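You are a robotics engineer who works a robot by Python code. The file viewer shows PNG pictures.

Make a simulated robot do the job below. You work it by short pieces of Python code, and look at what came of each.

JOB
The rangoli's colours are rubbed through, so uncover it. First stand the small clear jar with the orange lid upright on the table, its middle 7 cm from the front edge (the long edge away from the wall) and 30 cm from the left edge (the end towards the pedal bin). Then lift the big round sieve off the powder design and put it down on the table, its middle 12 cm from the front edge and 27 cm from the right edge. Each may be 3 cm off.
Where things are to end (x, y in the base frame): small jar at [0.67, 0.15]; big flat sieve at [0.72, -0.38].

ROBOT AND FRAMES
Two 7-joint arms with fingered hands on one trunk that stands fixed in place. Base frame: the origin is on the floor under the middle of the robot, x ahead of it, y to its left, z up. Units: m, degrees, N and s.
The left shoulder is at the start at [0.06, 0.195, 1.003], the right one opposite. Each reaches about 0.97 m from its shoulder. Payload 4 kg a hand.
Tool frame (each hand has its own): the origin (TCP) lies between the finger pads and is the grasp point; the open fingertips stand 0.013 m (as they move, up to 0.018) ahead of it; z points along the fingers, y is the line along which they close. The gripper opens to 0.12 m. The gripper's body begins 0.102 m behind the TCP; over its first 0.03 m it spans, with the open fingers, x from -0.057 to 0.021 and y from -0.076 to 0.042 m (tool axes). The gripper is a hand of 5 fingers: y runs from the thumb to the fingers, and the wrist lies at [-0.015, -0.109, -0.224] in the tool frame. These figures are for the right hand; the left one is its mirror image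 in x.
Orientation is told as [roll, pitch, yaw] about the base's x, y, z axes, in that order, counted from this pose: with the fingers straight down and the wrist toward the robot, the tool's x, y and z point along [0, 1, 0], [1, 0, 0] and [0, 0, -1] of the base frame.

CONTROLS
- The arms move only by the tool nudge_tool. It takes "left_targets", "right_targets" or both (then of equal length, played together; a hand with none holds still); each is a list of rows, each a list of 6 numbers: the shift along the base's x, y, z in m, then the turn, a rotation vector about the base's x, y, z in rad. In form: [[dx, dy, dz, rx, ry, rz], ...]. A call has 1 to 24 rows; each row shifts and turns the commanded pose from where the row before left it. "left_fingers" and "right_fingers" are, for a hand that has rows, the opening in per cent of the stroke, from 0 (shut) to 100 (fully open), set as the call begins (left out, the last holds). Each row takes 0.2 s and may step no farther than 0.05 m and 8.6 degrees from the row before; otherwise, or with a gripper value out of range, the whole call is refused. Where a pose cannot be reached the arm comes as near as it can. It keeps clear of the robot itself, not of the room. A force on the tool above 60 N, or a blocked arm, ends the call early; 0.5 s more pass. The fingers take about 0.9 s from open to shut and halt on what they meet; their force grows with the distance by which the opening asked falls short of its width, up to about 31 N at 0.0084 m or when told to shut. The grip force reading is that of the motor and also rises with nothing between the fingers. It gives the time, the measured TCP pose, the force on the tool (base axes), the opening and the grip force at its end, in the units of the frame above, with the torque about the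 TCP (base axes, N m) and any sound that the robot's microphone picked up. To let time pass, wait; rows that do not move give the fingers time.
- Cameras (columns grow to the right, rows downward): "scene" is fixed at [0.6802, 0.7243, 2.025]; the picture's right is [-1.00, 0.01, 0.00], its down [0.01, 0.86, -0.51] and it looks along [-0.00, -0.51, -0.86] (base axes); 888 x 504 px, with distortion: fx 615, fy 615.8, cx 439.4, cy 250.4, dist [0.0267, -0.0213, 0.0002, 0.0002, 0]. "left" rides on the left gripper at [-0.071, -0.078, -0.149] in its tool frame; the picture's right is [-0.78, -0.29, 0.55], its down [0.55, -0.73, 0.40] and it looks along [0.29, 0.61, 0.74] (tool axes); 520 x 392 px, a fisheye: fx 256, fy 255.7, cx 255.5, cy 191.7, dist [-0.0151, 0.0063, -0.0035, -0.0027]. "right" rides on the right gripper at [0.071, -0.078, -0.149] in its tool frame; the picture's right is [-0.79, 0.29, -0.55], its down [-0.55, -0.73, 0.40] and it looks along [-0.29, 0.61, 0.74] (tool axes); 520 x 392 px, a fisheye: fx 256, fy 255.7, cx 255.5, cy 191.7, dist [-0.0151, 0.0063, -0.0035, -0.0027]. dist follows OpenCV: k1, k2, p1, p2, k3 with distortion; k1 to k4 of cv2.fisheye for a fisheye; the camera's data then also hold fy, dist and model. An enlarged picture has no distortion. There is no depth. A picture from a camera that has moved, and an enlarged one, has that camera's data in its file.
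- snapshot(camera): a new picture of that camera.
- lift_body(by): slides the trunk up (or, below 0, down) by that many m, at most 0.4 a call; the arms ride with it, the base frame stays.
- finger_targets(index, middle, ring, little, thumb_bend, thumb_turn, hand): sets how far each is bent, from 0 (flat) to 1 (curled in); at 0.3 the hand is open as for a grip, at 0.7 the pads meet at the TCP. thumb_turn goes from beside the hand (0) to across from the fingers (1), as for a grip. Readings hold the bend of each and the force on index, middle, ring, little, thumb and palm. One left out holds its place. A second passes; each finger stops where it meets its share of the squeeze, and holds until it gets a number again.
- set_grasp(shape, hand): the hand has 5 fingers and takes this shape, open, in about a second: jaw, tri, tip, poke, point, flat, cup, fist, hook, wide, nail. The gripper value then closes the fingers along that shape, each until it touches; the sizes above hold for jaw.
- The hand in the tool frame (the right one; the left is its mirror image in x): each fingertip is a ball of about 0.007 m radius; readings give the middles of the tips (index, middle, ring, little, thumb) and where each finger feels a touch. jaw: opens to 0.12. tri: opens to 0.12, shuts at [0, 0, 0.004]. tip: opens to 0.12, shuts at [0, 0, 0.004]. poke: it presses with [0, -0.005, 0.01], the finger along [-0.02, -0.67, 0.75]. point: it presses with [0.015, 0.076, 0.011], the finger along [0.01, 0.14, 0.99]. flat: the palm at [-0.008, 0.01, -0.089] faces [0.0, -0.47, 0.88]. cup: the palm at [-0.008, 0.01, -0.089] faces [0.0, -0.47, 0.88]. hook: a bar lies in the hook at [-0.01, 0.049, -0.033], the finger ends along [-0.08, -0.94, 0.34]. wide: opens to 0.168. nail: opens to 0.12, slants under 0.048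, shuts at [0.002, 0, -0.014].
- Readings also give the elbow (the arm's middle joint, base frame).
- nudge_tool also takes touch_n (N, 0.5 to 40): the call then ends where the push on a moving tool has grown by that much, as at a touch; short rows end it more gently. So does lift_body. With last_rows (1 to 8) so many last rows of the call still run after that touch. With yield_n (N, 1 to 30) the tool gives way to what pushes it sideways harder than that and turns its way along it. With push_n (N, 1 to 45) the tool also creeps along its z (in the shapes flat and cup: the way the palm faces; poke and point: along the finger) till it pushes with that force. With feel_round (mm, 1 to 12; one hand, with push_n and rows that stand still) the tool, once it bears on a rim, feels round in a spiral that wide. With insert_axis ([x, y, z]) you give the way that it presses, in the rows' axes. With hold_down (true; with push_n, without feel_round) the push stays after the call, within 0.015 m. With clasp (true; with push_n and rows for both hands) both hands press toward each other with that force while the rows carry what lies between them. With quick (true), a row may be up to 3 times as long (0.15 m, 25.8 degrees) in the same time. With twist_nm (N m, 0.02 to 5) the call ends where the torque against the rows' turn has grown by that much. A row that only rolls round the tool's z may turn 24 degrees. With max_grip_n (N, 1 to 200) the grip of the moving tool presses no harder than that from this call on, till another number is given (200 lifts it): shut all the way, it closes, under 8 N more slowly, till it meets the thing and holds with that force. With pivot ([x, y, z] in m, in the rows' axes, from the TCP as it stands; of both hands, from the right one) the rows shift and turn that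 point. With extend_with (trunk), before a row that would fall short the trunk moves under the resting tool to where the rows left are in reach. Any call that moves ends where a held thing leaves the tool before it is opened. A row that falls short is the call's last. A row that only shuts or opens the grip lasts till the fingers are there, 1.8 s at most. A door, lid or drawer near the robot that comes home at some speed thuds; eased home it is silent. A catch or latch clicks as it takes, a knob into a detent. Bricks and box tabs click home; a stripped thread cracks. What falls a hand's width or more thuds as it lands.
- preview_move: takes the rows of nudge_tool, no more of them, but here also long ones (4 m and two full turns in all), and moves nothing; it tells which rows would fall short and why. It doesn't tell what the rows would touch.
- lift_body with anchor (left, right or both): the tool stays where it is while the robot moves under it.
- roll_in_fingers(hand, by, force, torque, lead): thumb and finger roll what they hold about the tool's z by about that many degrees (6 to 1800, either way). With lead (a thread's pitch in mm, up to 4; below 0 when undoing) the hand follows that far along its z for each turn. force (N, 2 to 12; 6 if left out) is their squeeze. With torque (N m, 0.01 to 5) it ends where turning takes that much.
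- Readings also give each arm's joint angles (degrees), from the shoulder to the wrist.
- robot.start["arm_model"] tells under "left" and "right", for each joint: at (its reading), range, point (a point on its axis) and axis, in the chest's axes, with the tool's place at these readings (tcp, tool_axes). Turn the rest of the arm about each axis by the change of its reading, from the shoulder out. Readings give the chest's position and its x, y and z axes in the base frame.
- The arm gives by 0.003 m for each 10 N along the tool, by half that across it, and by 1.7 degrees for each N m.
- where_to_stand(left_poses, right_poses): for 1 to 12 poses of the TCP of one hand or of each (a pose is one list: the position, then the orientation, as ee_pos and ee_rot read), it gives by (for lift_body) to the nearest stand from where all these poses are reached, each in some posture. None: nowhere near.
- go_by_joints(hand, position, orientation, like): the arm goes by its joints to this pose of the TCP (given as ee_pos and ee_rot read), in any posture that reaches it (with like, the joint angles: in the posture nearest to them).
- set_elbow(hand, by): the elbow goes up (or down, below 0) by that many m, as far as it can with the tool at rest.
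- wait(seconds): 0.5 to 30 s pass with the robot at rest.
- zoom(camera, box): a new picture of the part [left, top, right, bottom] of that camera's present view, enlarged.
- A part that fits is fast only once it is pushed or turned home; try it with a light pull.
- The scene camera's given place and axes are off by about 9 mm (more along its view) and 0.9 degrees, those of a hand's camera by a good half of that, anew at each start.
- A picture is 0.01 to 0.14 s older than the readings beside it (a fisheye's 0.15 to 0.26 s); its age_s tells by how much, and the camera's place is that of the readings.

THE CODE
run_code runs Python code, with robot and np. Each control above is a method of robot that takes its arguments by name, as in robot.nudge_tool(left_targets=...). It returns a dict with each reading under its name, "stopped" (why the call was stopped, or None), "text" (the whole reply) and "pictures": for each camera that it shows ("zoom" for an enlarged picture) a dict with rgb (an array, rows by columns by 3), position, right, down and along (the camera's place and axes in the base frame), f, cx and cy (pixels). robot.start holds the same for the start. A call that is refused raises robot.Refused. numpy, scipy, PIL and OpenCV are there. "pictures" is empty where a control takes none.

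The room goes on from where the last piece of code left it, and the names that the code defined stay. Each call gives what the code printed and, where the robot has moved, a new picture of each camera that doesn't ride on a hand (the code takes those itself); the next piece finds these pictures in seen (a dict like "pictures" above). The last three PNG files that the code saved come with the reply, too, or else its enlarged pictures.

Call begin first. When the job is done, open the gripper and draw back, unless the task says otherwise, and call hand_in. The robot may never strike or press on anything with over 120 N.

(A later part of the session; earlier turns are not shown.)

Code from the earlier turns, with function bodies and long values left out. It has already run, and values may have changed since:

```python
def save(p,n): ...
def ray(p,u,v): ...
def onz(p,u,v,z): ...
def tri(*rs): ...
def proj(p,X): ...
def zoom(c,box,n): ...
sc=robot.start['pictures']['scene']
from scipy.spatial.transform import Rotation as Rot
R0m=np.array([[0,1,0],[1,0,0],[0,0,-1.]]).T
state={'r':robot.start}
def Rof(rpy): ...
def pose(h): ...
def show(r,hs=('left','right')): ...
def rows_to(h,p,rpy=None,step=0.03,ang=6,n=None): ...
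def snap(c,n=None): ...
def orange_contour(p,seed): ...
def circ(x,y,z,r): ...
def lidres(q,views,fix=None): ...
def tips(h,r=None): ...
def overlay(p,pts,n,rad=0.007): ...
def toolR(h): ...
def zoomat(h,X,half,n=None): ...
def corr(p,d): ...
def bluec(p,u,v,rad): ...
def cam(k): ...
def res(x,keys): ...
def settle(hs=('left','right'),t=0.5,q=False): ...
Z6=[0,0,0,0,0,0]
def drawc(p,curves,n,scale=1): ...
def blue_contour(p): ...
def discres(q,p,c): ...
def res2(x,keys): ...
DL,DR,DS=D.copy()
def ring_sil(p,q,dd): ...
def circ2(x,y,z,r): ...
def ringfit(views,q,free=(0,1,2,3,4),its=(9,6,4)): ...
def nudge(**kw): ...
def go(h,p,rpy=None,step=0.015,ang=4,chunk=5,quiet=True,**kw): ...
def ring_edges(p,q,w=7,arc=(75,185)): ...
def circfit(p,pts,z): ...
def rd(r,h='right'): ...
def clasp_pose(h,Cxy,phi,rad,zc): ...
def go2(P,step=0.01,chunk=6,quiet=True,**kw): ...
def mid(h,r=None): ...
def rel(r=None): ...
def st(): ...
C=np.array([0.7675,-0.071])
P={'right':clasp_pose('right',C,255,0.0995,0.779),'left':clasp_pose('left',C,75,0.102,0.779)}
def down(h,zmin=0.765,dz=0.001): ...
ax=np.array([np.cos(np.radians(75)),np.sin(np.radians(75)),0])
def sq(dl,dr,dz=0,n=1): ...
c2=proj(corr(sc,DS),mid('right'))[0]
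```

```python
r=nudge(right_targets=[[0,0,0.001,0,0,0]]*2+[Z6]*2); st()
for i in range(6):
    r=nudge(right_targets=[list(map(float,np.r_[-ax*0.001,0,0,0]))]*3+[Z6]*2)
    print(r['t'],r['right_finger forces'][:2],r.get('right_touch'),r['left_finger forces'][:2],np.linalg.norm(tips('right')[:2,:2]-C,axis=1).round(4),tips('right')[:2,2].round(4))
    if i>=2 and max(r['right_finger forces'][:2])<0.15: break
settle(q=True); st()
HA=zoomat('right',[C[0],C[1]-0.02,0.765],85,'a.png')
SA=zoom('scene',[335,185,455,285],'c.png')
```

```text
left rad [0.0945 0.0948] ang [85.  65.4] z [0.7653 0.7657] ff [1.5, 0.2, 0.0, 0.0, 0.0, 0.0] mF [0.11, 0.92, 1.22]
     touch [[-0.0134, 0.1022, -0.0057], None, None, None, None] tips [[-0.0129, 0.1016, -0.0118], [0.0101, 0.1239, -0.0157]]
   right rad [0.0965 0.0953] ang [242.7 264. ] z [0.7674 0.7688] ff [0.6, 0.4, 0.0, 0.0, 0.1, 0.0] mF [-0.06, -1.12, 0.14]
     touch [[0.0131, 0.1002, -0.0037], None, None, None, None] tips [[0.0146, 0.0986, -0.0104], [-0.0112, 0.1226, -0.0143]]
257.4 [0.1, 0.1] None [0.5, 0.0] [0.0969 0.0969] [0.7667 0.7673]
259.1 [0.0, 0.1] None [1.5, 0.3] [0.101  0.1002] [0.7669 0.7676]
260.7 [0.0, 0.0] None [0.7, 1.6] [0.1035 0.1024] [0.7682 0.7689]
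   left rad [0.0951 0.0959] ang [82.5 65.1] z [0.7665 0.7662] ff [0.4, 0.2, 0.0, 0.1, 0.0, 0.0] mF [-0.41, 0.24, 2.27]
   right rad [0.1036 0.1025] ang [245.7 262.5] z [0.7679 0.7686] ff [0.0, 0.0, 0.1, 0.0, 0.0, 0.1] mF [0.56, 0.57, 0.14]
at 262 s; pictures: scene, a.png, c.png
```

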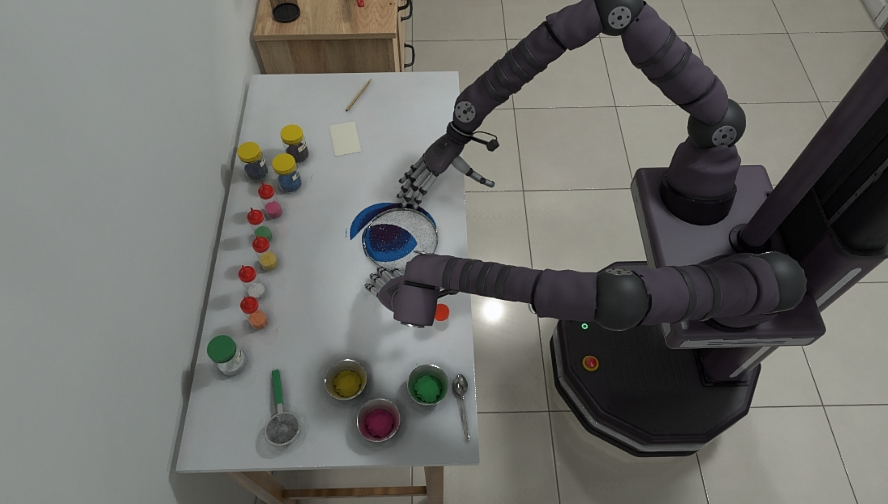

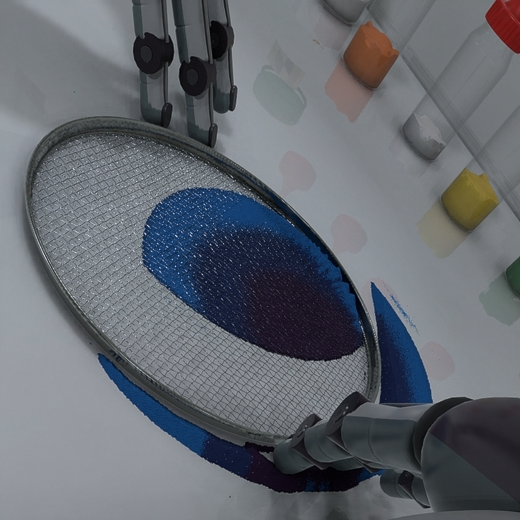

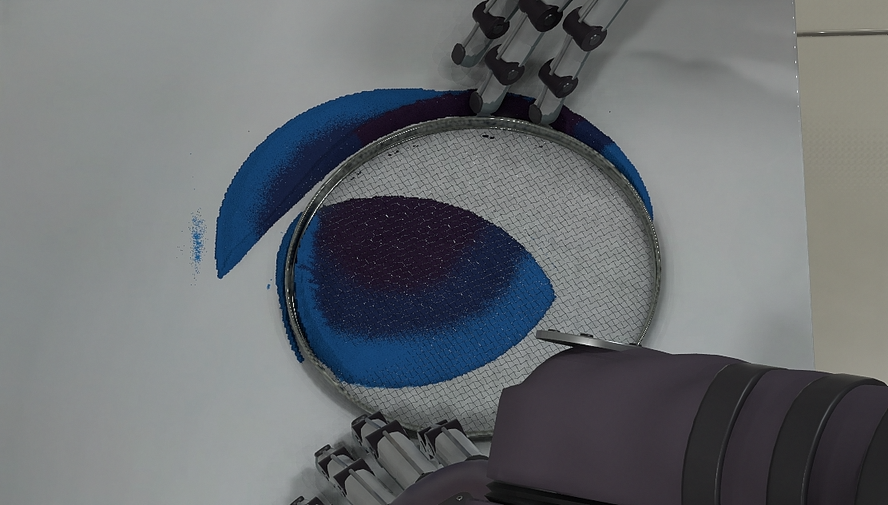

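```python
r=nudge(left_targets=[list(map(float,np.r_[ax*0.001+[0,0,0.002],0,0,0]))]*3+[[0,0,0.008,0,0,0]]*6,right_targets=[list(map(float,np.r_[-ax*0.0003+[0,0,0.002],0,0,0]))]*3+[[0,0,0.008,0,0,0]]*6)
settle(q=True,t=0.8); st()
HA=zoomat('right',[C[0]-0.01,C[1],0.765],75,'a.png')
SA=zoom('scene',[335,185,455,285],'c.png')
```

```text
left rad [0.0989 0.0999] ang [83.2 66.1] z [0.8213 0.8196] ff [0.0, 0.1, 0.1, 0.0, 0.0, 0.1] mF [0.08, 0.02, -0.2]
   right rad [0.1055 0.1044] ang [245.7 262.1] z [0.8196 0.8203] ff [0.0, 0.1, 0.0, 0.1, 0.0, 0.0] mF [-0.19, 0.33, -0.24]
at 265 s; pictures: scene, a.png, c.png
```

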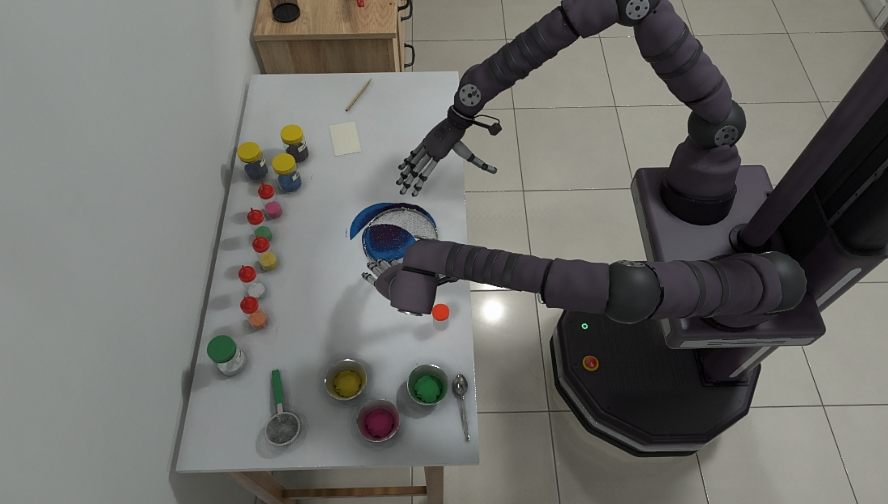

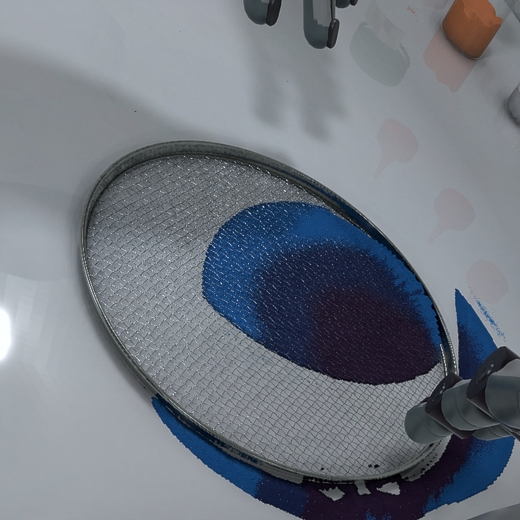

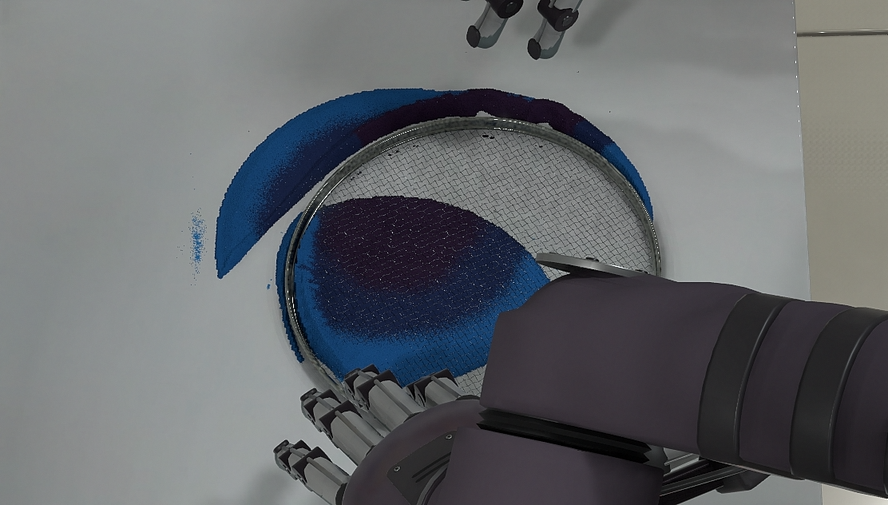

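```python
print(circfit(corr(SA,DS),[(289,290),(312,205),(385,140),(485,118),(575,138),(635,193),(659,262),(305,350)],0.766))
print(circfit(corr(HA,DR),[(83,235),(105,172),(175,143),(270,160),(360,212),(425,285),(453,365),(375,479),(300,476),(200,425),(115,335)],0.766))
def tip_pose(h,X,rpy,k=0):
    R=Rof(rpy).as_matrix()@R0m
    return np.array(X)-R@np.array(state['r'][h+'_fingertips'][k])
# right hand to bare table
r=robot.finger_targets(hand='right',index=0.1,middle=0.0,thumb_bend=0.0,thumb_turn=0.5); state['r']=r
go('right',pose('right')[0]+[0,-0.03,0.03],None)
go('right',tip_pose('right',[0.73,-0.33,0.83],[0,0,0]),[0,0,0]); settle(q=True)
print(state['r']['right_fingertips'],tips('right').round(4))
go('right',tip_pose('right',[0.73,-0.33,0.777],[0,0,0]),[0,0,0],step=0.008); settle(q=True)
down('right')
for k in range(3):
    for i in range(4):
        r=settle(q=True); print(r['right_finger forces'],r['right_mean force'],r['right_fingertips'][0],tips('right')[0].round(4),r.get('right_touch'))
    if k<2: nudge(right_targets=[[0,0,-0.0015,0,0,0],Z6]); print()
```

```text
(array([ 0.7591, -0.0737,  0.0889]), np.float64(0.0011))
(array([ 0.7593, -0.0755,  0.0885]), np.float64(0.0013))
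[[0.0104, 0.1019, -0.0115], [-0.0106, 0.1282, -0.0197], [-0.0331, 0.1188, -0.0246], [-0.0577, 0.0962, -0.0424], [0.0817, -0.0788, -0.0369]] [[ 0.7274 -0.3291  0.8317]
 [ 0.7538 -0.3501  0.8399]
 [ 0.7444 -0.3725  0.845 ]
 [ 0.7218 -0.397   0.8631]
 [ 0.5468 -0.2576  0.8572]]
[0.9, 0.0, 0.0, 0.0, 0.0, 0.0] [0.09, 0.27, 0.86] [0.0089, 0.1028, -0.0122] [ 0.7326 -0.3309  0.7662] [[0.0097, 0.1018, -0.006], None, None, None, None]
[1.3, 0.1, 0.1, 0.0, 0.0, 0.0] [0.04, -0.27, 1.24] [0.0102, 0.1014, -0.012] [ 0.7311 -0.3301  0.7664] [[0.0105, 0.1024, -0.0061], None, None, None, None]
[0.2, 0.1, 0.0, 0.0, 0.0, 0.0] [0.16, 0.24, 0.61] [0.0101, 0.103, -0.0131] [ 0.7326 -0.3297  0.7662] [[0.0101, 0.1028, -0.0072], None, None, None, None]
[1.7, 0.1, 0.0, 0.0, 0.1, 0.0] [-0.49, -0.06, 1.36] [0.01, 0.1014, -0.011] [ 0.7312 -0.3304  0.7652] [[0.0091, 0.1014, -0.0057], None, None, None, None]

[1.4, 0.1, 0.1, 0.0, 0.0, 0.0] [1.0, 0.47, 2.9] [0.0113, 0.1032, -0.0139] [ 0.7326 -0.3297  0.7655] [[0.0121, 0.1034, -0.0078], None, None, None, None]
[1.2, 0.0, 0.0, 0.0, 0.1, 0.1] [0.31, -0.27, 0.83] [0.0102, 0.1041, -0.0148] [ 0.7337 -0.3301  0.7657] [[0.0099, 0.1037, -0.0084], None, None, None, None]
[3.2, 0.0, 0.1, 0.0, 0.0, 0.0] [1.03, 1.13, 2.65] [0.0092, 0.1019, -0.0106] [ 0.7344 -0.3302  0.7645] [[0.009, 0.1024, -0.0058], None, None, None, None]
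[0.9, 0.0, 0.1, 0.1, 0.0, 0.0] [0.62, 0.34, 1.17] [0.0115, 0.1049, -0.0151] [ 0.7344 -0.3288  0.7669] [[0.011, 0.1052, -0.0094], None, None, None, None]

[2.9, 0.0, 0.0, 0.0, 0.0, 0.1] [-0.19, 0.29, 1.96] [0.0096, 0.1039, -0.0128] [ 0.7347 -0.3304  0.7654] [[0.0098, 0.1037, -0.0083], None, None, None, None]
[2.3, 0.0, 0.1, 0.1, 0.0, 0.1] [1.59, 1.26, 3.35] [0.0086, 0.1015, -0.0117] [ 0.7315 -0.3317  0.7656] [[0.0096, 0.1008, -0.0079], None, None, None, None]
[3.7, 0.0, 0.0, 0.1, 0.1, 0.0] [0.14, -0.21, 2.73] [0.0109, 0.1031, -0.0121] [ 0.7313 -0.3306  0.7657] [[0.0118, 0.102, -0.0069], None, None, None, None]
[2.0, 0.0, 0.0, 0.1, 0.0, 0.0] [0.31, 0.28, 3.43] [0.0097, 0.1056, -0.014] [ 0.7345 -0.3302  0.7662] [[0.0097, 0.1056, -0.0081], None, None, None, None]
at 285 s; pictures: scene
```

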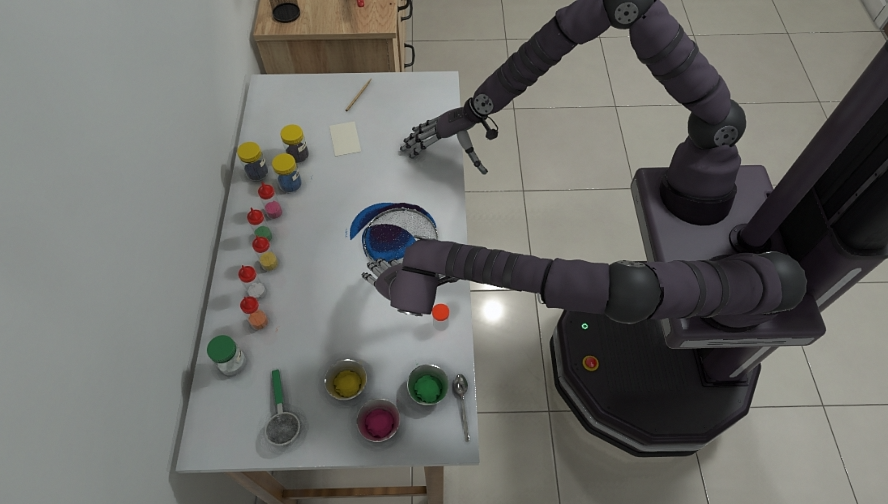

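```python
nudge(right_targets=[[0,0,0.01,0,0,0]]*5); settle(q=True)
for shp in ('point','flat'):
    r=robot.set_grasp(shape=shp,hand='right'); state['r']=r; r=settle(q=True,t=1.5)
    print(shp,r['right_fingertips'],r['right_bend'])
    snap('right',shp+'.png')
    zlow=tips('right')[:,2].min(); k=int(tips('right')[:,2].argmin())
    go('right',pose('right')[0]+[0,0,0.777-zlow],None,step=0.008,touch_n=3); settle(q=True)
    down('right')
    for kk in range(2):
        for i in range(4):
            r=settle(q=True); print(r['right_finger forces'],r['right_mean force'],r['right_fingertips'][k],tips('right')[k].round(4),r.get('right_touch'))
        if kk<1: nudge(right_targets=[[0,0,-0.002,0,0,0],Z6]); print()
    nudge(right_targets=[[0,0,0.01,0,0,0]]*5); settle(q=True)
```

```text
point [[0.0149, 0.0747, 0.0043], [-0.009, -0.011, -0.0685], [-0.0243, -0.0132, -0.075], [-0.0374, -0.0117, -0.0788], [0.0202, 0.0463, -0.0315]] [0.25, 1.0, 1.0, 1.0, 0.99, 0.88]
[0.7, 0.1, 0.1, 0.0, 0.1, 0.0] [-0.18, 0.08, 0.12] [0.0149, 0.0747, 0.0043] [ 0.7027 -0.3268  0.7659] [[0.0143, 0.0752, 0.0106], None, None, None, None]
[1.1, 0.0, 0.0, 0.1, 0.0, 0.0] [-0.15, 0.52, 0.75] [0.0151, 0.0751, 0.0044] [ 0.7033 -0.3266  0.7662] [[0.015, 0.0745, 0.011], None, None, None, None]
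[0.5, 0.0, 0.0, 0.0, 0.1, 0.0] [-0.09, 0.0, 0.48] [0.0152, 0.0749, 0.0041] [ 0.7029 -0.3265  0.766 ] [[0.0154, 0.0743, 0.0106], None, None, None, None]
[0.7, 0.1, 0.1, 0.0, 0.0, 0.1] [0.29, 0.13, 0.76] [0.0152, 0.0749, 0.0041] [ 0.703  -0.3265  0.7664] [[0.015, 0.0741, 0.0113], None, None, None, None]

[2.5, 0.0, 0.1, 0.0, 0.1, 0.0] [-0.22, 0.13, 2.37] [0.0152, 0.0749, 0.0041] [ 0.704  -0.3263  0.7654] [[0.0153, 0.0752, 0.0091], None, None, None, None]
[1.9, 0.0, 0.0, 0.1, 0.1, 0.0] [0.04, 0.8, 1.4] [0.0138, 0.0753, 0.0042] [ 0.7044 -0.3275  0.765 ] [[0.0138, 0.0748, 0.0092], None, None, None, None]
[2.3, 0.0, 0.1, 0.0, 0.1, 0.0] [0.02, 0.27, 2.09] [0.0146, 0.0756, 0.0038] [ 0.7047 -0.3268  0.7654] [[0.0158, 0.0746, 0.0083], None, None, None, None]
[2.2, 0.0, 0.1, 0.1, 0.1, 0.0] [-0.2, 0.01, 2.5] [0.0146, 0.0756, 0.0038] [ 0.7048 -0.3269  0.7656] [[0.0152, 0.0745, 0.0098], None, None, None, None]
flat [[0.0117, 0.1171, -0.0269], [-0.0109, 0.1283, -0.0205], [-0.0343, 0.1188, -0.0249], [-0.0571, 0.0934, -0.0396], [0.0466, 0.0757, -0.0532]] [0.0, 0.0, 0.0, 0.0, 0.33, 0.0]
[0.0, 0.3, 0.0, 0.1, 0.0, 0.0] [-0.04, 0.29, 0.78] [-0.0105, 0.1278, -0.0202] [ 0.756  -0.3518  0.7678] [None, [-0.0094, 0.1283, -0.0125], None, None, None]
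[0.0, 0.4, 0.1, 0.1, 0.0, 0.0] [-0.09, -0.09, 0.22] [-0.0111, 0.1288, -0.0203] [ 0.757  -0.3524  0.7677] [None, [-0.0111, 0.128, -0.0134], None, None, None]
[0.0, 0.4, 0.0, 0.1, 0.0, 0.0] [-0.01, -0.04, 0.59] [-0.0111, 0.1288, -0.0203] [ 0.757  -0.3524  0.768 ] [None, [-0.0112, 0.128, -0.0131], None, None, None]
[0.1, 0.5, 0.0, 0.0, 0.0, 0.0] [-0.09, -0.18, 0.26] [-0.0109, 0.1279, -0.0197] [ 0.756  -0.3526  0.7674] [None, [-0.0096, 0.1287, -0.0123], None, None, None]

[0.0, 2.6, 0.1, 0.1, 0.0, 0.0] [0.42, -0.01, 2.1] [-0.0109, 0.1273, -0.0194] [ 0.7564 -0.3517  0.7649] [None, [-0.0114, 0.1275, -0.0126], None, None, None]
[0.1, 0.0, 0.0, 0.0, 0.0, 0.1] [0.32, 0.13, 0.8] [-0.0112, 0.1311, -0.0249] [ 0.76   -0.3512  0.7697] None
[0.0, 0.9, 0.0, 0.0, 0.0, 0.1] [-0.04, 0.31, 0.57] [-0.0111, 0.1292, -0.0204] [ 0.7573 -0.3504  0.7658] [None, [-0.0111, 0.129, -0.0143], None, None, None]
[0.0, 1.5, 0.0, 0.1, 0.0, 0.0] [0.11, 0.33, 1.19] [-0.0117, 0.1292, -0.0195] [ 0.7572 -0.351   0.7655] [None, [-0.0113, 0.1291, -0.014], None, None, None]
at 320 s; pictures: scene, point.png, flat.png
```

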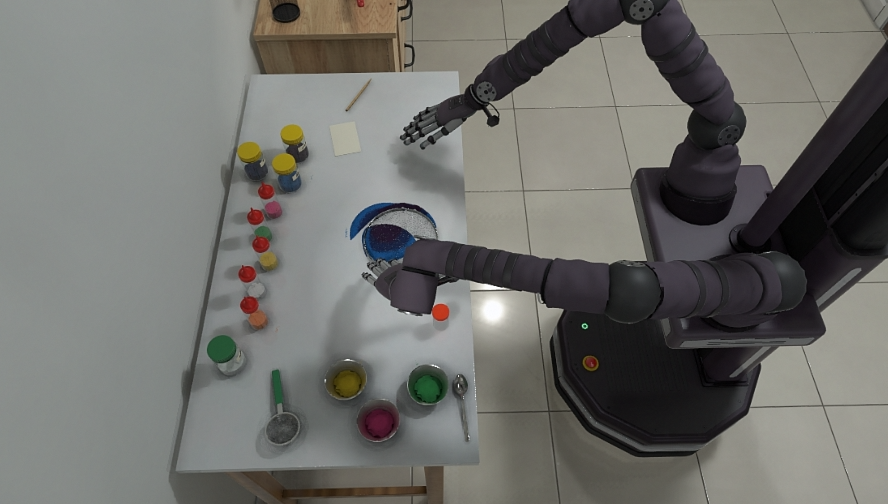

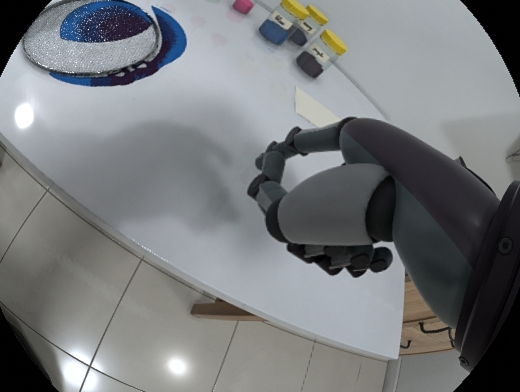

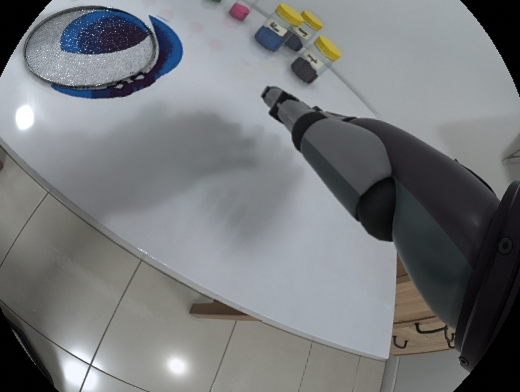

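```python
C=np.array([0.7592,-0.0748]); RR=0.0878
def pinch_pose(h,Cxy,theta,inside,z,pitch):
    yaw=theta if inside else theta-180
    yaw=(yaw+180)%360-180
    R=Rof([0,pitch,yaw]).as_matrix()@R0m
    X=np.r_[Cxy+RR*np.array([np.cos(np.radians(theta)),np.sin(np.radians(theta))]),z]
    loc=np.array([0.002 if h=='right' else -0.002,-0.0018,-0.010])
    p=X-R@loc; p[2]=z
    return p,np.array([0,pitch,yaw],float)
for nm,cc,z in (('start',C,0.755),('up',C,0.80),('goal',np.array([0.72,-0.38]),0.755),('goalup',np.array([0.72,-0.38]),0.80)):
    Pl=pinch_pose('left',cc,150,False,z,-3); Pr=pinch_pose('right',cc,-30,True,z,0)
    print(nm,Pl[0].round(3),Pr[0].round(3),robot.where_to_stand(left_poses=[list(map(float,np.r_[Pl[0],Pl[1]]))],right_poses=[list(map(float,np.r_[Pr[0],Pr[1]]))])['text'])
go('right',pose('right')[0]+[0,0,0.09],None); 
go('left',pose('left')[0]+[0,0,0.11],None); settle(q=True)
for h in ('left','right'):
    r=robot.set_grasp(shape='nail',hand=h); state['r']=r
r=nudge(left_targets=[Z6]*6,right_targets=[Z6]*6,left_fingers=12,right_fingers=12); settle(t=1.5)
print(state['r']['left_fingertips'],state['r']['right_fingertips'])
```

```text
start [ 0.686 -0.03   0.755] [ 0.836 -0.121  0.755] by: 0.0
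up [ 0.686 -0.03   0.8  ] [ 0.836 -0.121  0.8  ] by: 0.0
goal [ 0.647 -0.336  0.755] [ 0.797 -0.427  0.755] by: 0.1
goalup [ 0.647 -0.336  0.8  ] [ 0.797 -0.427  0.8  ] by: None
t 331.9 stopped None
  left [0.735, 0.1226, 0.9251] [-4.7, 4.3, -60.2] F [-0.7, -0.2, -0.1] T [-0.02, -0.02, 0.01] gap 0.0148 gf 0.1 ff [0.0, 0.1, 0.1, 0.1, 0.0, 0.0]
  right [0.6276, -0.3407, 0.8843] [-0.1, -0.3, 0.0] F [0.7, 0.1, 0.7] T [0.01, 0.03, 0.02] gap 0.0148 gf 0.0 ff [0.1, 0.0, 0.0, 0.0, 0.0, 0.0]
[[-0.002, 0.014, -0.0128], [0.0083, -0.0069, -0.0557], [0.0232, -0.0098, -0.0661], [0.0381, -0.0103, -0.0734], [-0.0012, -0.0153, -0.0142]] [[0.0021, 0.014, -0.0128], [-0.0087, -0.0079, -0.0556], [-0.024, -0.0099, -0.0661], [-0.037, -0.0101, -0.0728], [0.0015, -0.0153, -0.0141]]
at 332 s; pictures: scene
```

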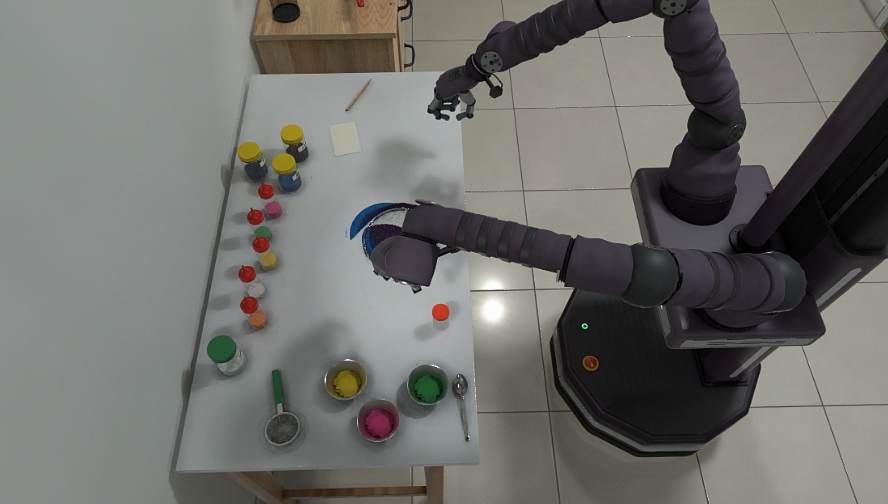

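```python
def L(P): return list(map(float,np.r_[P[0],P[1]]))
for thL in (160,150,140,130,120):
  for nm,cc in (('start',C),('goal',np.array([0.72,-0.38])),('near',np.array([0.71,-0.365]))):
    Pl=[L(pinch_pose('left',cc,thL,False,z,-3)) for z in (0.755,0.79)]; Pr=[L(pinch_pose('right',cc,thL-180,True,z,0)) for z in (0.755,0.79)]
    print(thL,nm,'L',robot.where_to_stand(left_poses=Pl)['text'],'R',robot.where_to_stand(right_poses=Pr)['text'],'both',robot.where_to_stand(left_poses=Pl,right_poses=Pr)['text'])
```

```text
160 start L by: 0.0 R by: 0.0 both by: 0.0
160 goal L by: None R by: 0.0 both by: None
160 near L by: 0.1 R by: 0.0 both by: 0.1
150 start L by: 0.0 R by: 0.0 both by: 0.0
150 goal L by: 0.1 R by: 0.0 both by: 0.1
150 near L by: 0.1 R by: 0.0 both by: 0.1
140 start L by: 0.0 R by: 0.0 both by: 0.0
140 goal L by: 0.0 R by: 0.0 both by: 0.0
140 near L by: 0.0 R by: 0.0 both by: 0.0
130 start L by: 0.0 R by: 0.0 both by: 0.0
130 goal L by: 0.0 R by: 0.0 both by: 0.0
130 near L by: 0.0 R by: 0.0 both by: 0.0
120 start L by: 0.0 R by: None both by: None
120 goal L by: None R by: 0.0 both by: None
120 near L by: 0.0 R by: 0.0 both by: 0.0
at 332 s; pictures: scene
```

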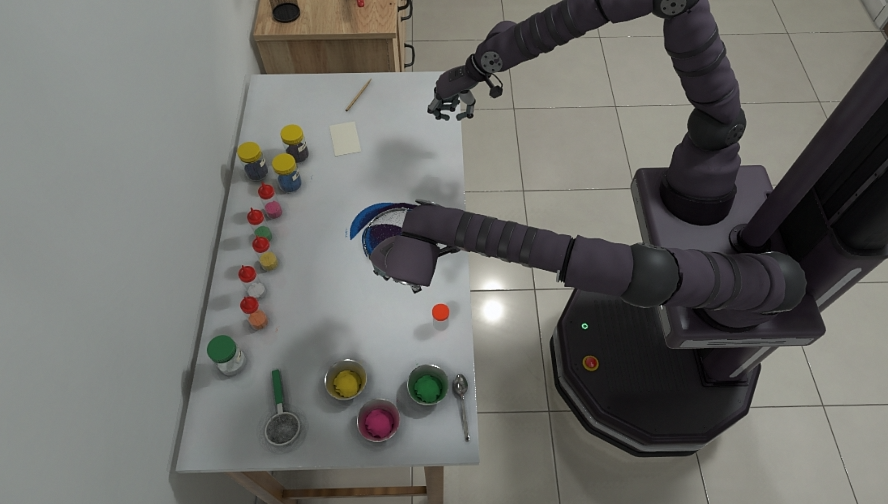

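```python
THL=141
Pl=pinch_pose('left',C,THL,False,0.845,-3); Pr=pinch_pose('right',C,THL-180,True,0.845,0)
go('left',Pl[0]+[0,0,0.05],Pl[1],quiet=False); settle(q=True); go('left',Pl[0],Pl[1]); settle(q=True)
print(robot.preview_move(right_targets=rows_to('right',Pr[0]+[0.03,-0.07,0.02],Pr[1],n=8))['text'])
go('right',Pr[0]+[0.03,-0.07,0.02],Pr[1],quiet=False); settle()
snap('left','a.png');snap('right','b.png')
print(robot.preview_move(right_targets=rows_to('right',Pr[0],Pr[1],n=8))['text'])
```

```text
333.6 [0.7171, 0.0584, 0.9113] [-2.0, 1.4, -50.6] err [ 0.0007  0.0004 -0.0001] [0.1, 0.1, 0.7] [-1.1, 44.2, 20.7, 74.7, -15.0, 41.2, -30.9]
   335.1 [0.6992, -0.0047, 0.8982] [-0.1, -2.4, -40.8] err [0.0014 0.0018 0.0005] [-0.5, -0.3, -0.1] [-15.8, 40.9, 6.6, 87.8, -18.0, 22.7, -11.6]
   335.8 [0.6954, -0.0179, 0.8945] [0.0, -3.0, -39.1] err [ 0.0014  0.0016 -0.0005] [-0.4, -0.1, 0.7] [-19.6, 41.1, 3.1, 89.5, -18.3, 19.6, -7.6]
every row is in reach
right fingertips at the last pose, as now bent (base frame): [[0.869, -0.209, 0.878], [0.846, -0.203, 0.921], [0.834, -0.215, 0.931], [0.825, -0.224, 0.938], [0.846, -0.192, 0.879]]
   339.6 [0.692, -0.3043, 0.879] [0.6, -0.1, -10.7] err [-0.0001 -0.0013 -0.0005] [0.1, 0.8, 0.6] [-31.8, 42.2, -47.7, 91.0, 18.2, 18.6, -7.7]
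   341.2 [0.7566, -0.2635, 0.8736] [0.3, 0.0, -21.7] err [ 0.0008  0.001  -0.0003] [0.1, 0.4, 0.5] [-35.1, 59.5, -56.5, 75.0, 21.6, 27.4, 11.8]
   342.8 [0.8191, -0.2254, 0.8669] [0.4, 0.0, -32.5] err [-0.0003  0.0005 -0.0014] [-0.6, -0.1, 0.2] [-30.5, 73.8, -60.9, 52.3, 18.4, 41.1, 34.5]
   344.9 [0.8582, -0.2021, 0.8642] [0.3, 0.2, -39.1] err [ 0.0006  0.0006 -0.0008] [-0.2, -0.4, -1.0] [-20.1, 83.0, -59.4, 24.4, 11.9, 57.5, 49.6]
t 345.4 stopped None
  left [0.693, -0.0199, 0.845] [0.1, -3.2, -39.2] F [0.7, 0.5, 0.1] T [0.02, 0.0, 0.01] gap 0.0149 gf 0.1 ff [0.0, 0.1, 0.0, 0.1, 0.0, 0.1]
  right [0.8582, -0.2024, 0.8643] [0.3, 0.2, -39.1] F [-0.8, -0.4, 0.1] T [0.0, 0.01, -0.01] gap 0.0148 gf 0.1 ff [0.0, 0.0, 0.0, 0.0, 0.0, 0.1]
every row is in reach
right fingertips at the last pose, as now bent (base frame): [[0.838, -0.14, 0.859], [0.815, -0.134, 0.902], [0.803, -0.145, 0.912], [0.794, -0.155, 0.919], [0.815, -0.123, 0.86]]
at 345 s; pictures: scene, a.png, b.png
```

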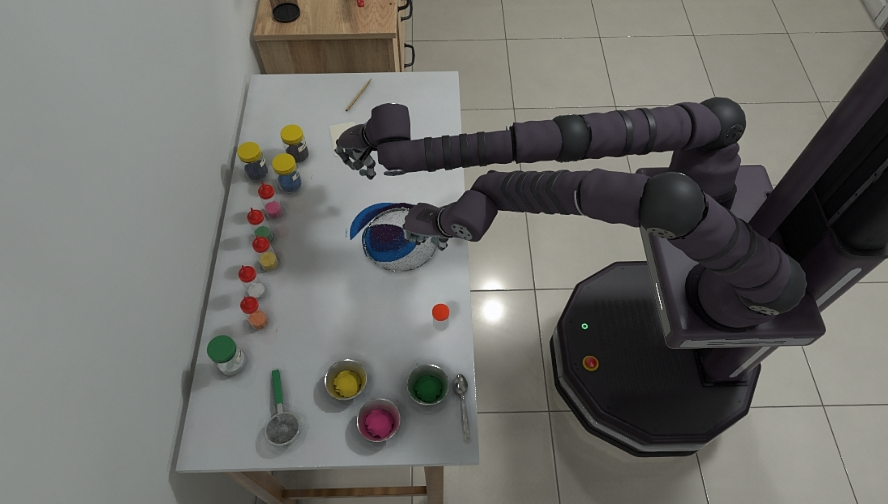

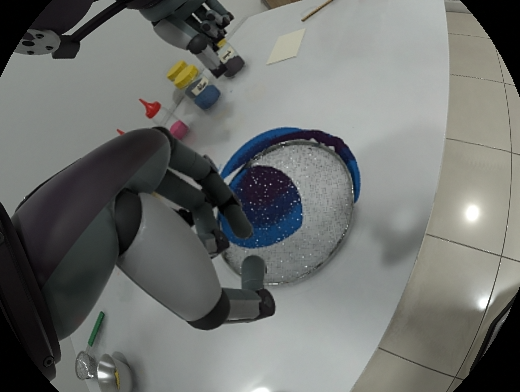

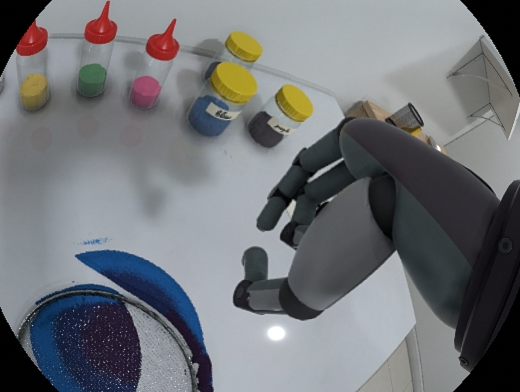

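```python
go('right',Pr[0],Pr[1],step=0.008,chunk=4,quiet=False,touch_n=4); settle()
snap('scene','a.png');snap('right','b.png')
def pp(h): 
    T=tips(h); return (T[0]+T[4])/2
d0=pp('right')-pp('left'); u=np.r_[d0[:2]/np.linalg.norm(d0[:2]),0]; print(d0)
stepv=np.array([0.72-C[0],-0.38-C[1],0])/30
row=[list(map(float,np.r_[stepv*3,0,0,0]))]*10
print(robot.preview_move(left_targets=row,right_targets=row)['text'])
```

```text
347.5 [0.8446, -0.1734, 0.8585] [0.3, 0.1, -39.1] err [-0.0013  0.0011  0.0019] [0.0, -0.9, 1.1] [-26.2, 80.7, -57.1, 34.9, 8.4, 52.9, 52.0]
   350.8 [0.8335, -0.1462, 0.8508] [-0.1, -0.1, -39.1] err [-0.0002  0.0005  0.0019] [0.2, -0.2, 0.3] [-26.8, 71.8, -34.3, 48.7, -22.9, 47.5, 67.0]
   352.3 [0.8255, -0.1327, 0.8456] [-0.1, -0.1, -39.1] err [-0.0021  0.      0.0006] [0.5, 0.7, -0.6] [-24.6, 67.5, -23.1, 55.1, -38.7, 47.3, 76.3]
t 352.8 stopped None
  left [0.693, -0.0198, 0.845] [0.1, -3.2, -39.2] F [0.3, -0.6, -0.9] T [-0.01, 0.0, 0.02] gap 0.0149 gf 0.1 ff [0.0, 0.0, 0.1, 0.1, 0.0, 0.0]
  right [0.8254, -0.1325, 0.8456] [-0.1, -0.1, -39.1] F [1.1, -0.5, -0.2] T [-0.02, -0.02, 0.03] gap 0.0148 gf 0.1 ff [0.0, 0.0, 0.1, 0.1, 0.0, 0.0]
[ 0.13514031 -0.11048836  0.00060583]
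left hand would fall short: row 10 (row 10: the arm would meet the other arm; short by 0.012 m and 0.0 degrees; the last pose is in reach with the trunk moved by 0.15 m; with extend_with the robot looks for a place from which the rows are in reach)
left fingertips at the last pose, as now bent (base frame): [[0.664, -0.336, 0.859], [0.652, -0.314, 0.901], [0.658, -0.3, 0.911], [0.668, -0.288, 0.918], [0.642, -0.317, 0.858]]
right fingertips at the last pose, as now bent (base frame): [[0.799, -0.445, 0.859], [0.775, -0.438, 0.902], [0.764, -0.45, 0.912], [0.755, -0.459, 0.919], [0.776, -0.427, 0.86]]
at 353 s; pictures: scene, a.png, b.png
```

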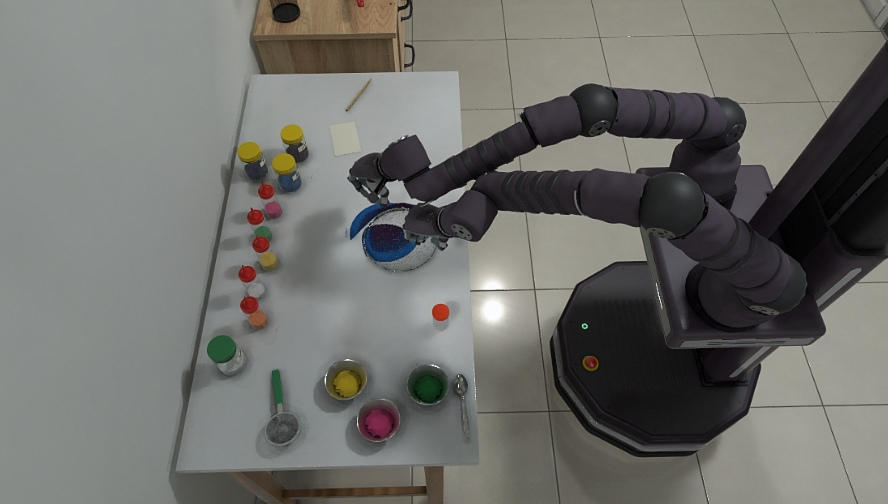

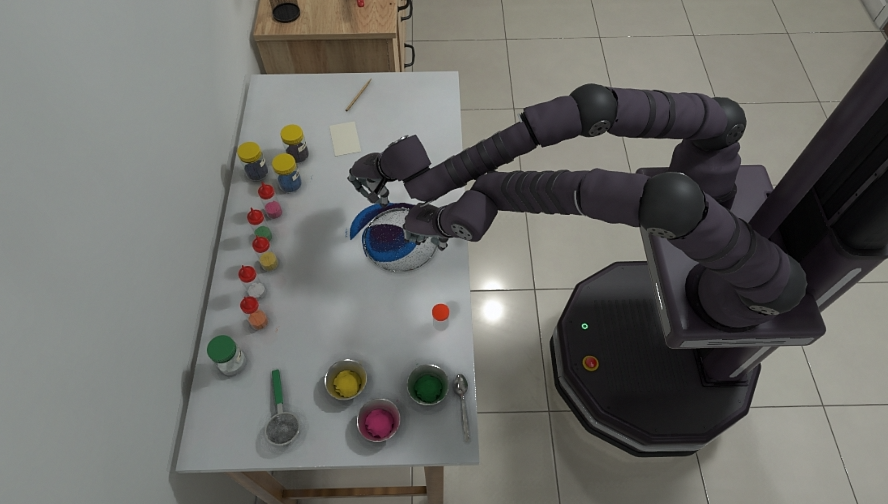

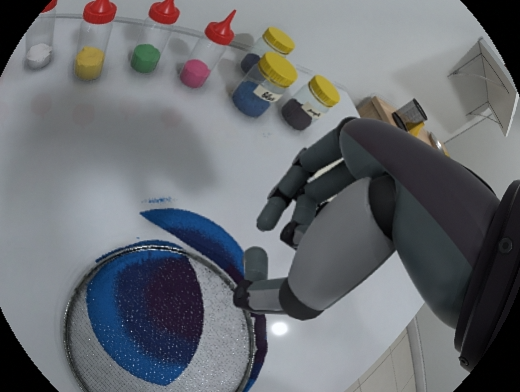

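```python
def carry_rows(goal,rotdeg,n,cen=None):
    cen=(pp('left')+pp('right'))/2 if cen is None else cen
    out={}
    for h in ('left','right'):
        p0=pose(h)[0]; rows=[]; prev=p0
        for k in range(1,n+1):
            f=k/n; Rz=Rot.from_euler('z',rotdeg*f,degrees=True)
            p=cen+np.r_[(np.array(goal)-cen[:2])*f,0]+Rz.apply(p0-cen)
            rows.append(list(map(float,np.r_[p-prev,0,0,np.radians(rotdeg)/n]))); prev=p
        out[h]=rows
    return out
for rot in (0,-5,-10,-15):
    cr=carry_rows([0.72,-0.38],rot,12)
    pre=[[0,0,-0.03,0,0,0]]*2; post=[[0,0,-0.03,0,0,0]]
    t=robot.preview_move(left_targets=pre+cr['left']+post,right_targets=pre+cr['right']+post)['text']
    print(rot,[l for l in t.split('\n') if 'fingertips' not in l])
```

```text
0 ['every row is in reach']
-5 ['every row is in reach']
-10 ['every row is in reach']
-15 ['every row is in reach']
at 353 s; pictures: scene
```

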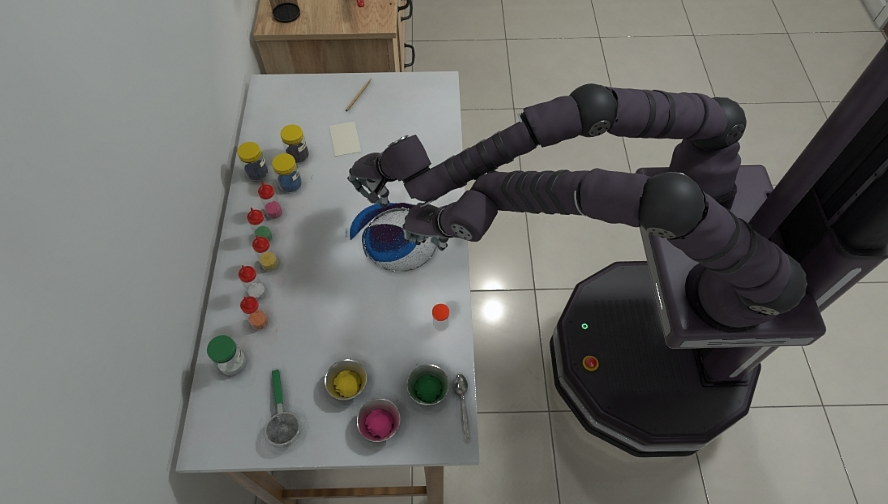

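```python
r=robot.lift_body(by=0.06,anchor='both'); state['r']=r; settle()
def spacing():
    d=pp('right')-pp('left'); return round(float(np.linalg.norm(d[:2])),4),round(float(np.degrees(np.arctan2(d[1],d[0]))),1),round(float(d[2]),4)
print(spacing())
cr=carry_rows([0.72,-0.38],-7,30)
for i in range(0,30,5):
    r=nudge(left_targets=cr['left'][i:i+5],right_targets=cr['right'][i:i+5]); print(r['t'],((pp('left')+pp('right'))/2).round(4),spacing(),r['left_joint angles'],r['right_joint angles'],r['left_force'],r['right_force'])
snap('scene','a.png')
back={h:[[-x for x in row] for row in cr[h][::-1]] for h in cr}
for i in range(0,30,5):
    r=nudge(left_targets=back['left'][i:i+5],right_targets=back['right'][i:i+5]); print(r['t'],((pp('left')+pp('right'))/2).round(4),spacing(),r['left_joint angles'],r['right_joint angles'])
settle()
```

```text
t 354.8 stopped None
  left [0.6929, -0.0195, 0.8454] [0.4, -2.8, -38.6] F [-0.2, -0.1, 0.4] T [0.02, 0.03, 0.01] gap 0.0149 gf 0.0 ff [0.1, 0.0, 0.0, 0.1, 0.0, 0.0]
  right [0.8264, -0.1332, 0.8459] [-0.1, -0.2, -39.0] F [-0.7, 0.3, -0.2] T [-0.02, 0.0, -0.01] gap 0.0148 gf 0.0 ff [0.0, 0.0, 0.0, 0.0, 0.0, 0.1]
(0.1759, -39.3, 0.0005)
356.3 [ 0.7523 -0.1254  0.8579] (0.1711, -40.1, 0.0006) [-25.6, 53.3, -3.7, 90.5, -22.0, 6.3, -0.4] [-22.5, 68.3, -27.7, 62.7, -38.9, 37.5, 79.4] [-0.2, -1.2, -0.5] [0.1, 0.1, -0.1]
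357.8 [ 0.7463 -0.1769  0.858 ] (0.1732, -41.4, -0.0002) [-30.9, 56.8, -5.5, 86.9, -20.9, 7.4, 2.7] [-20.1, 65.6, -29.7, 66.5, -38.6, 33.7, 78.0] [1.1, -0.4, -0.6] [0.4, 0.3, 0.1]
359.3 [ 0.7396 -0.2266  0.8583] (0.1725, -41.7, -0.0011) [-35.4, 60.8, -6.3, 81.8, -20.4, 9.6, 5.6] [-17.2, 63.2, -30.7, 68.9, -38.3, 30.9, 75.6] [-0.1, 0.6, 0.1] [0.7, -0.1, -0.3]
360.8 [ 0.7335 -0.2796  0.8583] (0.1721, -42.9, 0.0001) [-38.7, 65.3, -6.0, 75.4, -20.6, 12.3, 8.1] [-13.5, 61.6, -31.5, 69.6, -38.1, 28.7, 73.0] [0.5, -0.7, 0.8] [0.4, -0.5, -0.3]
363.0 [ 0.7276 -0.3297  0.8583] (0.1757, -45.1, -0.0007) [-40.3, 69.8, -3.8, 68.9, -25.3, 15.3, 13.0] [-8.3, 60.4, -30.3, 68.2, -37.7, 27.7, 69.0] [-0.1, 0.0, 0.8] [-0.2, -0.6, -0.2]
364.6 [ 0.7211 -0.3785  0.857 ] (0.1743, -45.3, 0.0008) [-42.0, 76.2, -1.2, 58.2, -26.7, 20.9, 14.4] [-2.8, 58.8, -27.6, 67.0, -39.5, 27.2, 67.0] [0.4, 0.7, 0.0] [-0.1, 0.2, -1.3]
366.2 [ 0.7273 -0.3296  0.8582] (0.1722, -44.0, 0.0016) [-40.3, 70.2, -3.6, 68.4, -25.1, 15.7, 12.8] [-8.1, 60.1, -29.4, 68.6, -39.1, 28.0, 70.5]
367.7 [ 0.7323 -0.279   0.8586] (0.1731, -43.5, 0.0005) [-38.0, 65.0, -5.3, 76.9, -24.1, 10.9, 10.5] [-13.4, 61.7, -31.5, 70.0, -38.9, 28.3, 74.1]
369.3 [ 0.7407 -0.2282  0.8588] (0.175, -42.0, 0.0007) [-34.9, 60.8, -5.9, 82.8, -23.6, 8.2, 8.2] [-16.9, 63.7, -30.8, 68.4, -38.4, 30.9, 75.6]
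371.4 [ 0.7459 -0.179   0.8586] (0.1737, -41.0, 0.0001) [-30.6, 57.0, -5.1, 87.5, -23.8, 6.5, 5.2] [-20.6, 66.0, -30.7, 66.9, -38.0, 32.8, 78.2]
373.1 [ 0.7516 -0.1268  0.8593] (0.1702, -40.0, -0.0008) [-25.1, 53.4, -3.2, 91.1, -24.6, 5.8, 1.9] [-23.1, 68.8, -29.1, 63.0, -37.5, 36.6, 79.2]
374.5 [ 0.7593 -0.0747  0.8592] (0.1709, -38.6, 0.0025) [-18.8, 50.5, -0.9, 93.6, -25.6, 5.4, -1.3] [-24.2, 72.3, -25.4, 56.6, -38.8, 42.1, 80.2]
t 375.0 stopped None
  left [0.6947, -0.0207, 0.8446] [0.4, -2.9, -38.9] F [-0.4, 0.2, -0.4] T [-0.02, 0.01, -0.02] gap 0.0149 gf 0.0 ff [0.0, 0.1, 0.0, 0.0, 0.0, 0.0]
  right [0.8256, -0.1296, 0.8469] [-0.1, 0.0, -38.9] F [0.5, 0.5, 1.0] T [0.01, 0.0, -0.02] gap 0.0148 gf 0.1 ff [0.1, 0.1, 0.0, 0.0, 0.0, 0.1]
at 375 s; pictures: scene, a.png
```

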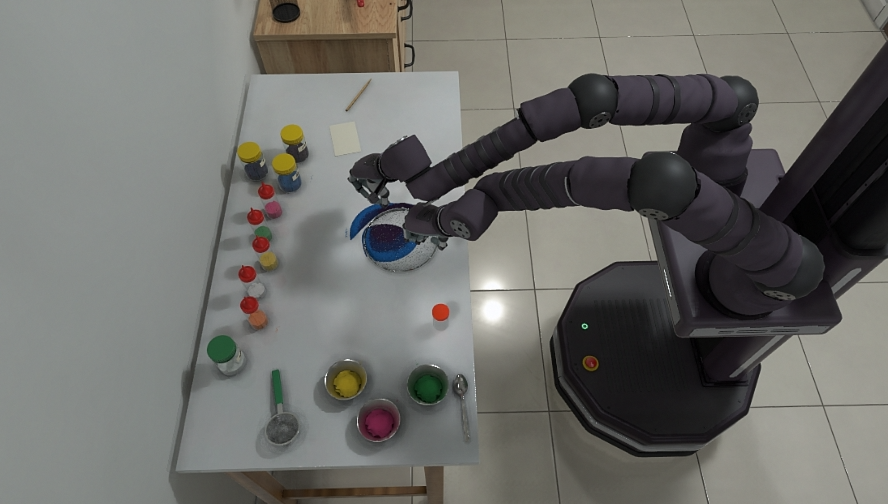

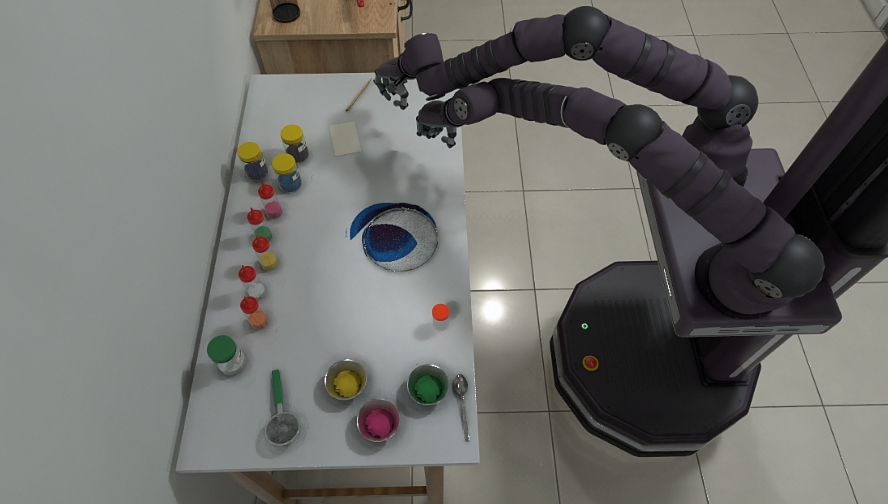

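```python
r=robot.lift_body(by=-0.06,touch_n=4); state['r']=r; show(r); settle(q=True)
def ps():
    r=state['r']
    for h in ('left','right'):
        T=tips(h)[[0,4]]; d=T[:,:2]-C
        print('  ',h,r[h+'_ee_pos'],'rad',np.linalg.norm(d,axis=1).round(4),'ang',(np.degrees(np.arctan2(d[:,1],d[:,0]))%360).round(1),'z',T[:,2].round(4),'ff',r[h+'_finger forces'][0],r[h+'_finger forces'][4],'gf',r[h+'_grip_force'],'mF',r.get(h+'_mean force'))
        if r.get(h+'_touch'): print('     touch',r[h+'_touch'][0],r[h+'_touch'][4],'tips',r[h+'_fingertips'][0],r[h+'_fingertips'][4])
P={'left':pinch_pose('left',C,THL,False,0.769,-3),'right':pinch_pose('right',C,THL-180,True,0.769,0)}
go2(P,step=0.004,touch_n=3); settle(q=True,t=0.8); ps()
ims=[]
for h,d in (('left',DL),('right',DR)):
    z=zoomat(h,pp(h)-[0,0,0.01],55,None); drawc(corr(z,d),[circ2(C[0],C[1],0.7665,0.0882)[::3]],h+'.png'); 
```

```text
t 379.6 stopped None
  left [0.6954, -0.0189, 0.785] [0.4, -2.9, -38.9] F [-0.3, 0.2, -0.3] T [0.02, 0.0, -0.01] gap 0.0149 gf 0.1 ff [0.0, 0.1, 0.1, 0.0, 0.1, 0.0]
  right [0.8257, -0.1301, 0.7872] [-0.1, -0.1, -38.9] F [0.0, -1.0, 0.0] T [0.04, 0.02, -0.02] gap 0.0148 gf 0.0 ff [0.0, 0.0, 0.0, 0.0, 0.0, 0.1]
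   left [0.6916, -0.0219, 0.768] rad [0.0726 0.1019] ang [143.7 142.5] z [0.7815 0.7814] ff 0.0 0.0 gf 0.1 mF [0.0, -0.02, 0.33]
   right [0.8254, -0.1335, 0.77] rad [0.1024 0.0731] ang [320.  319.1] z [0.7828 0.7841] ff 0.0 0.1 gf 0.1 mF [-0.03, 0.12, -0.35]
at 382 s; pictures: scene, left.png, right.png
```

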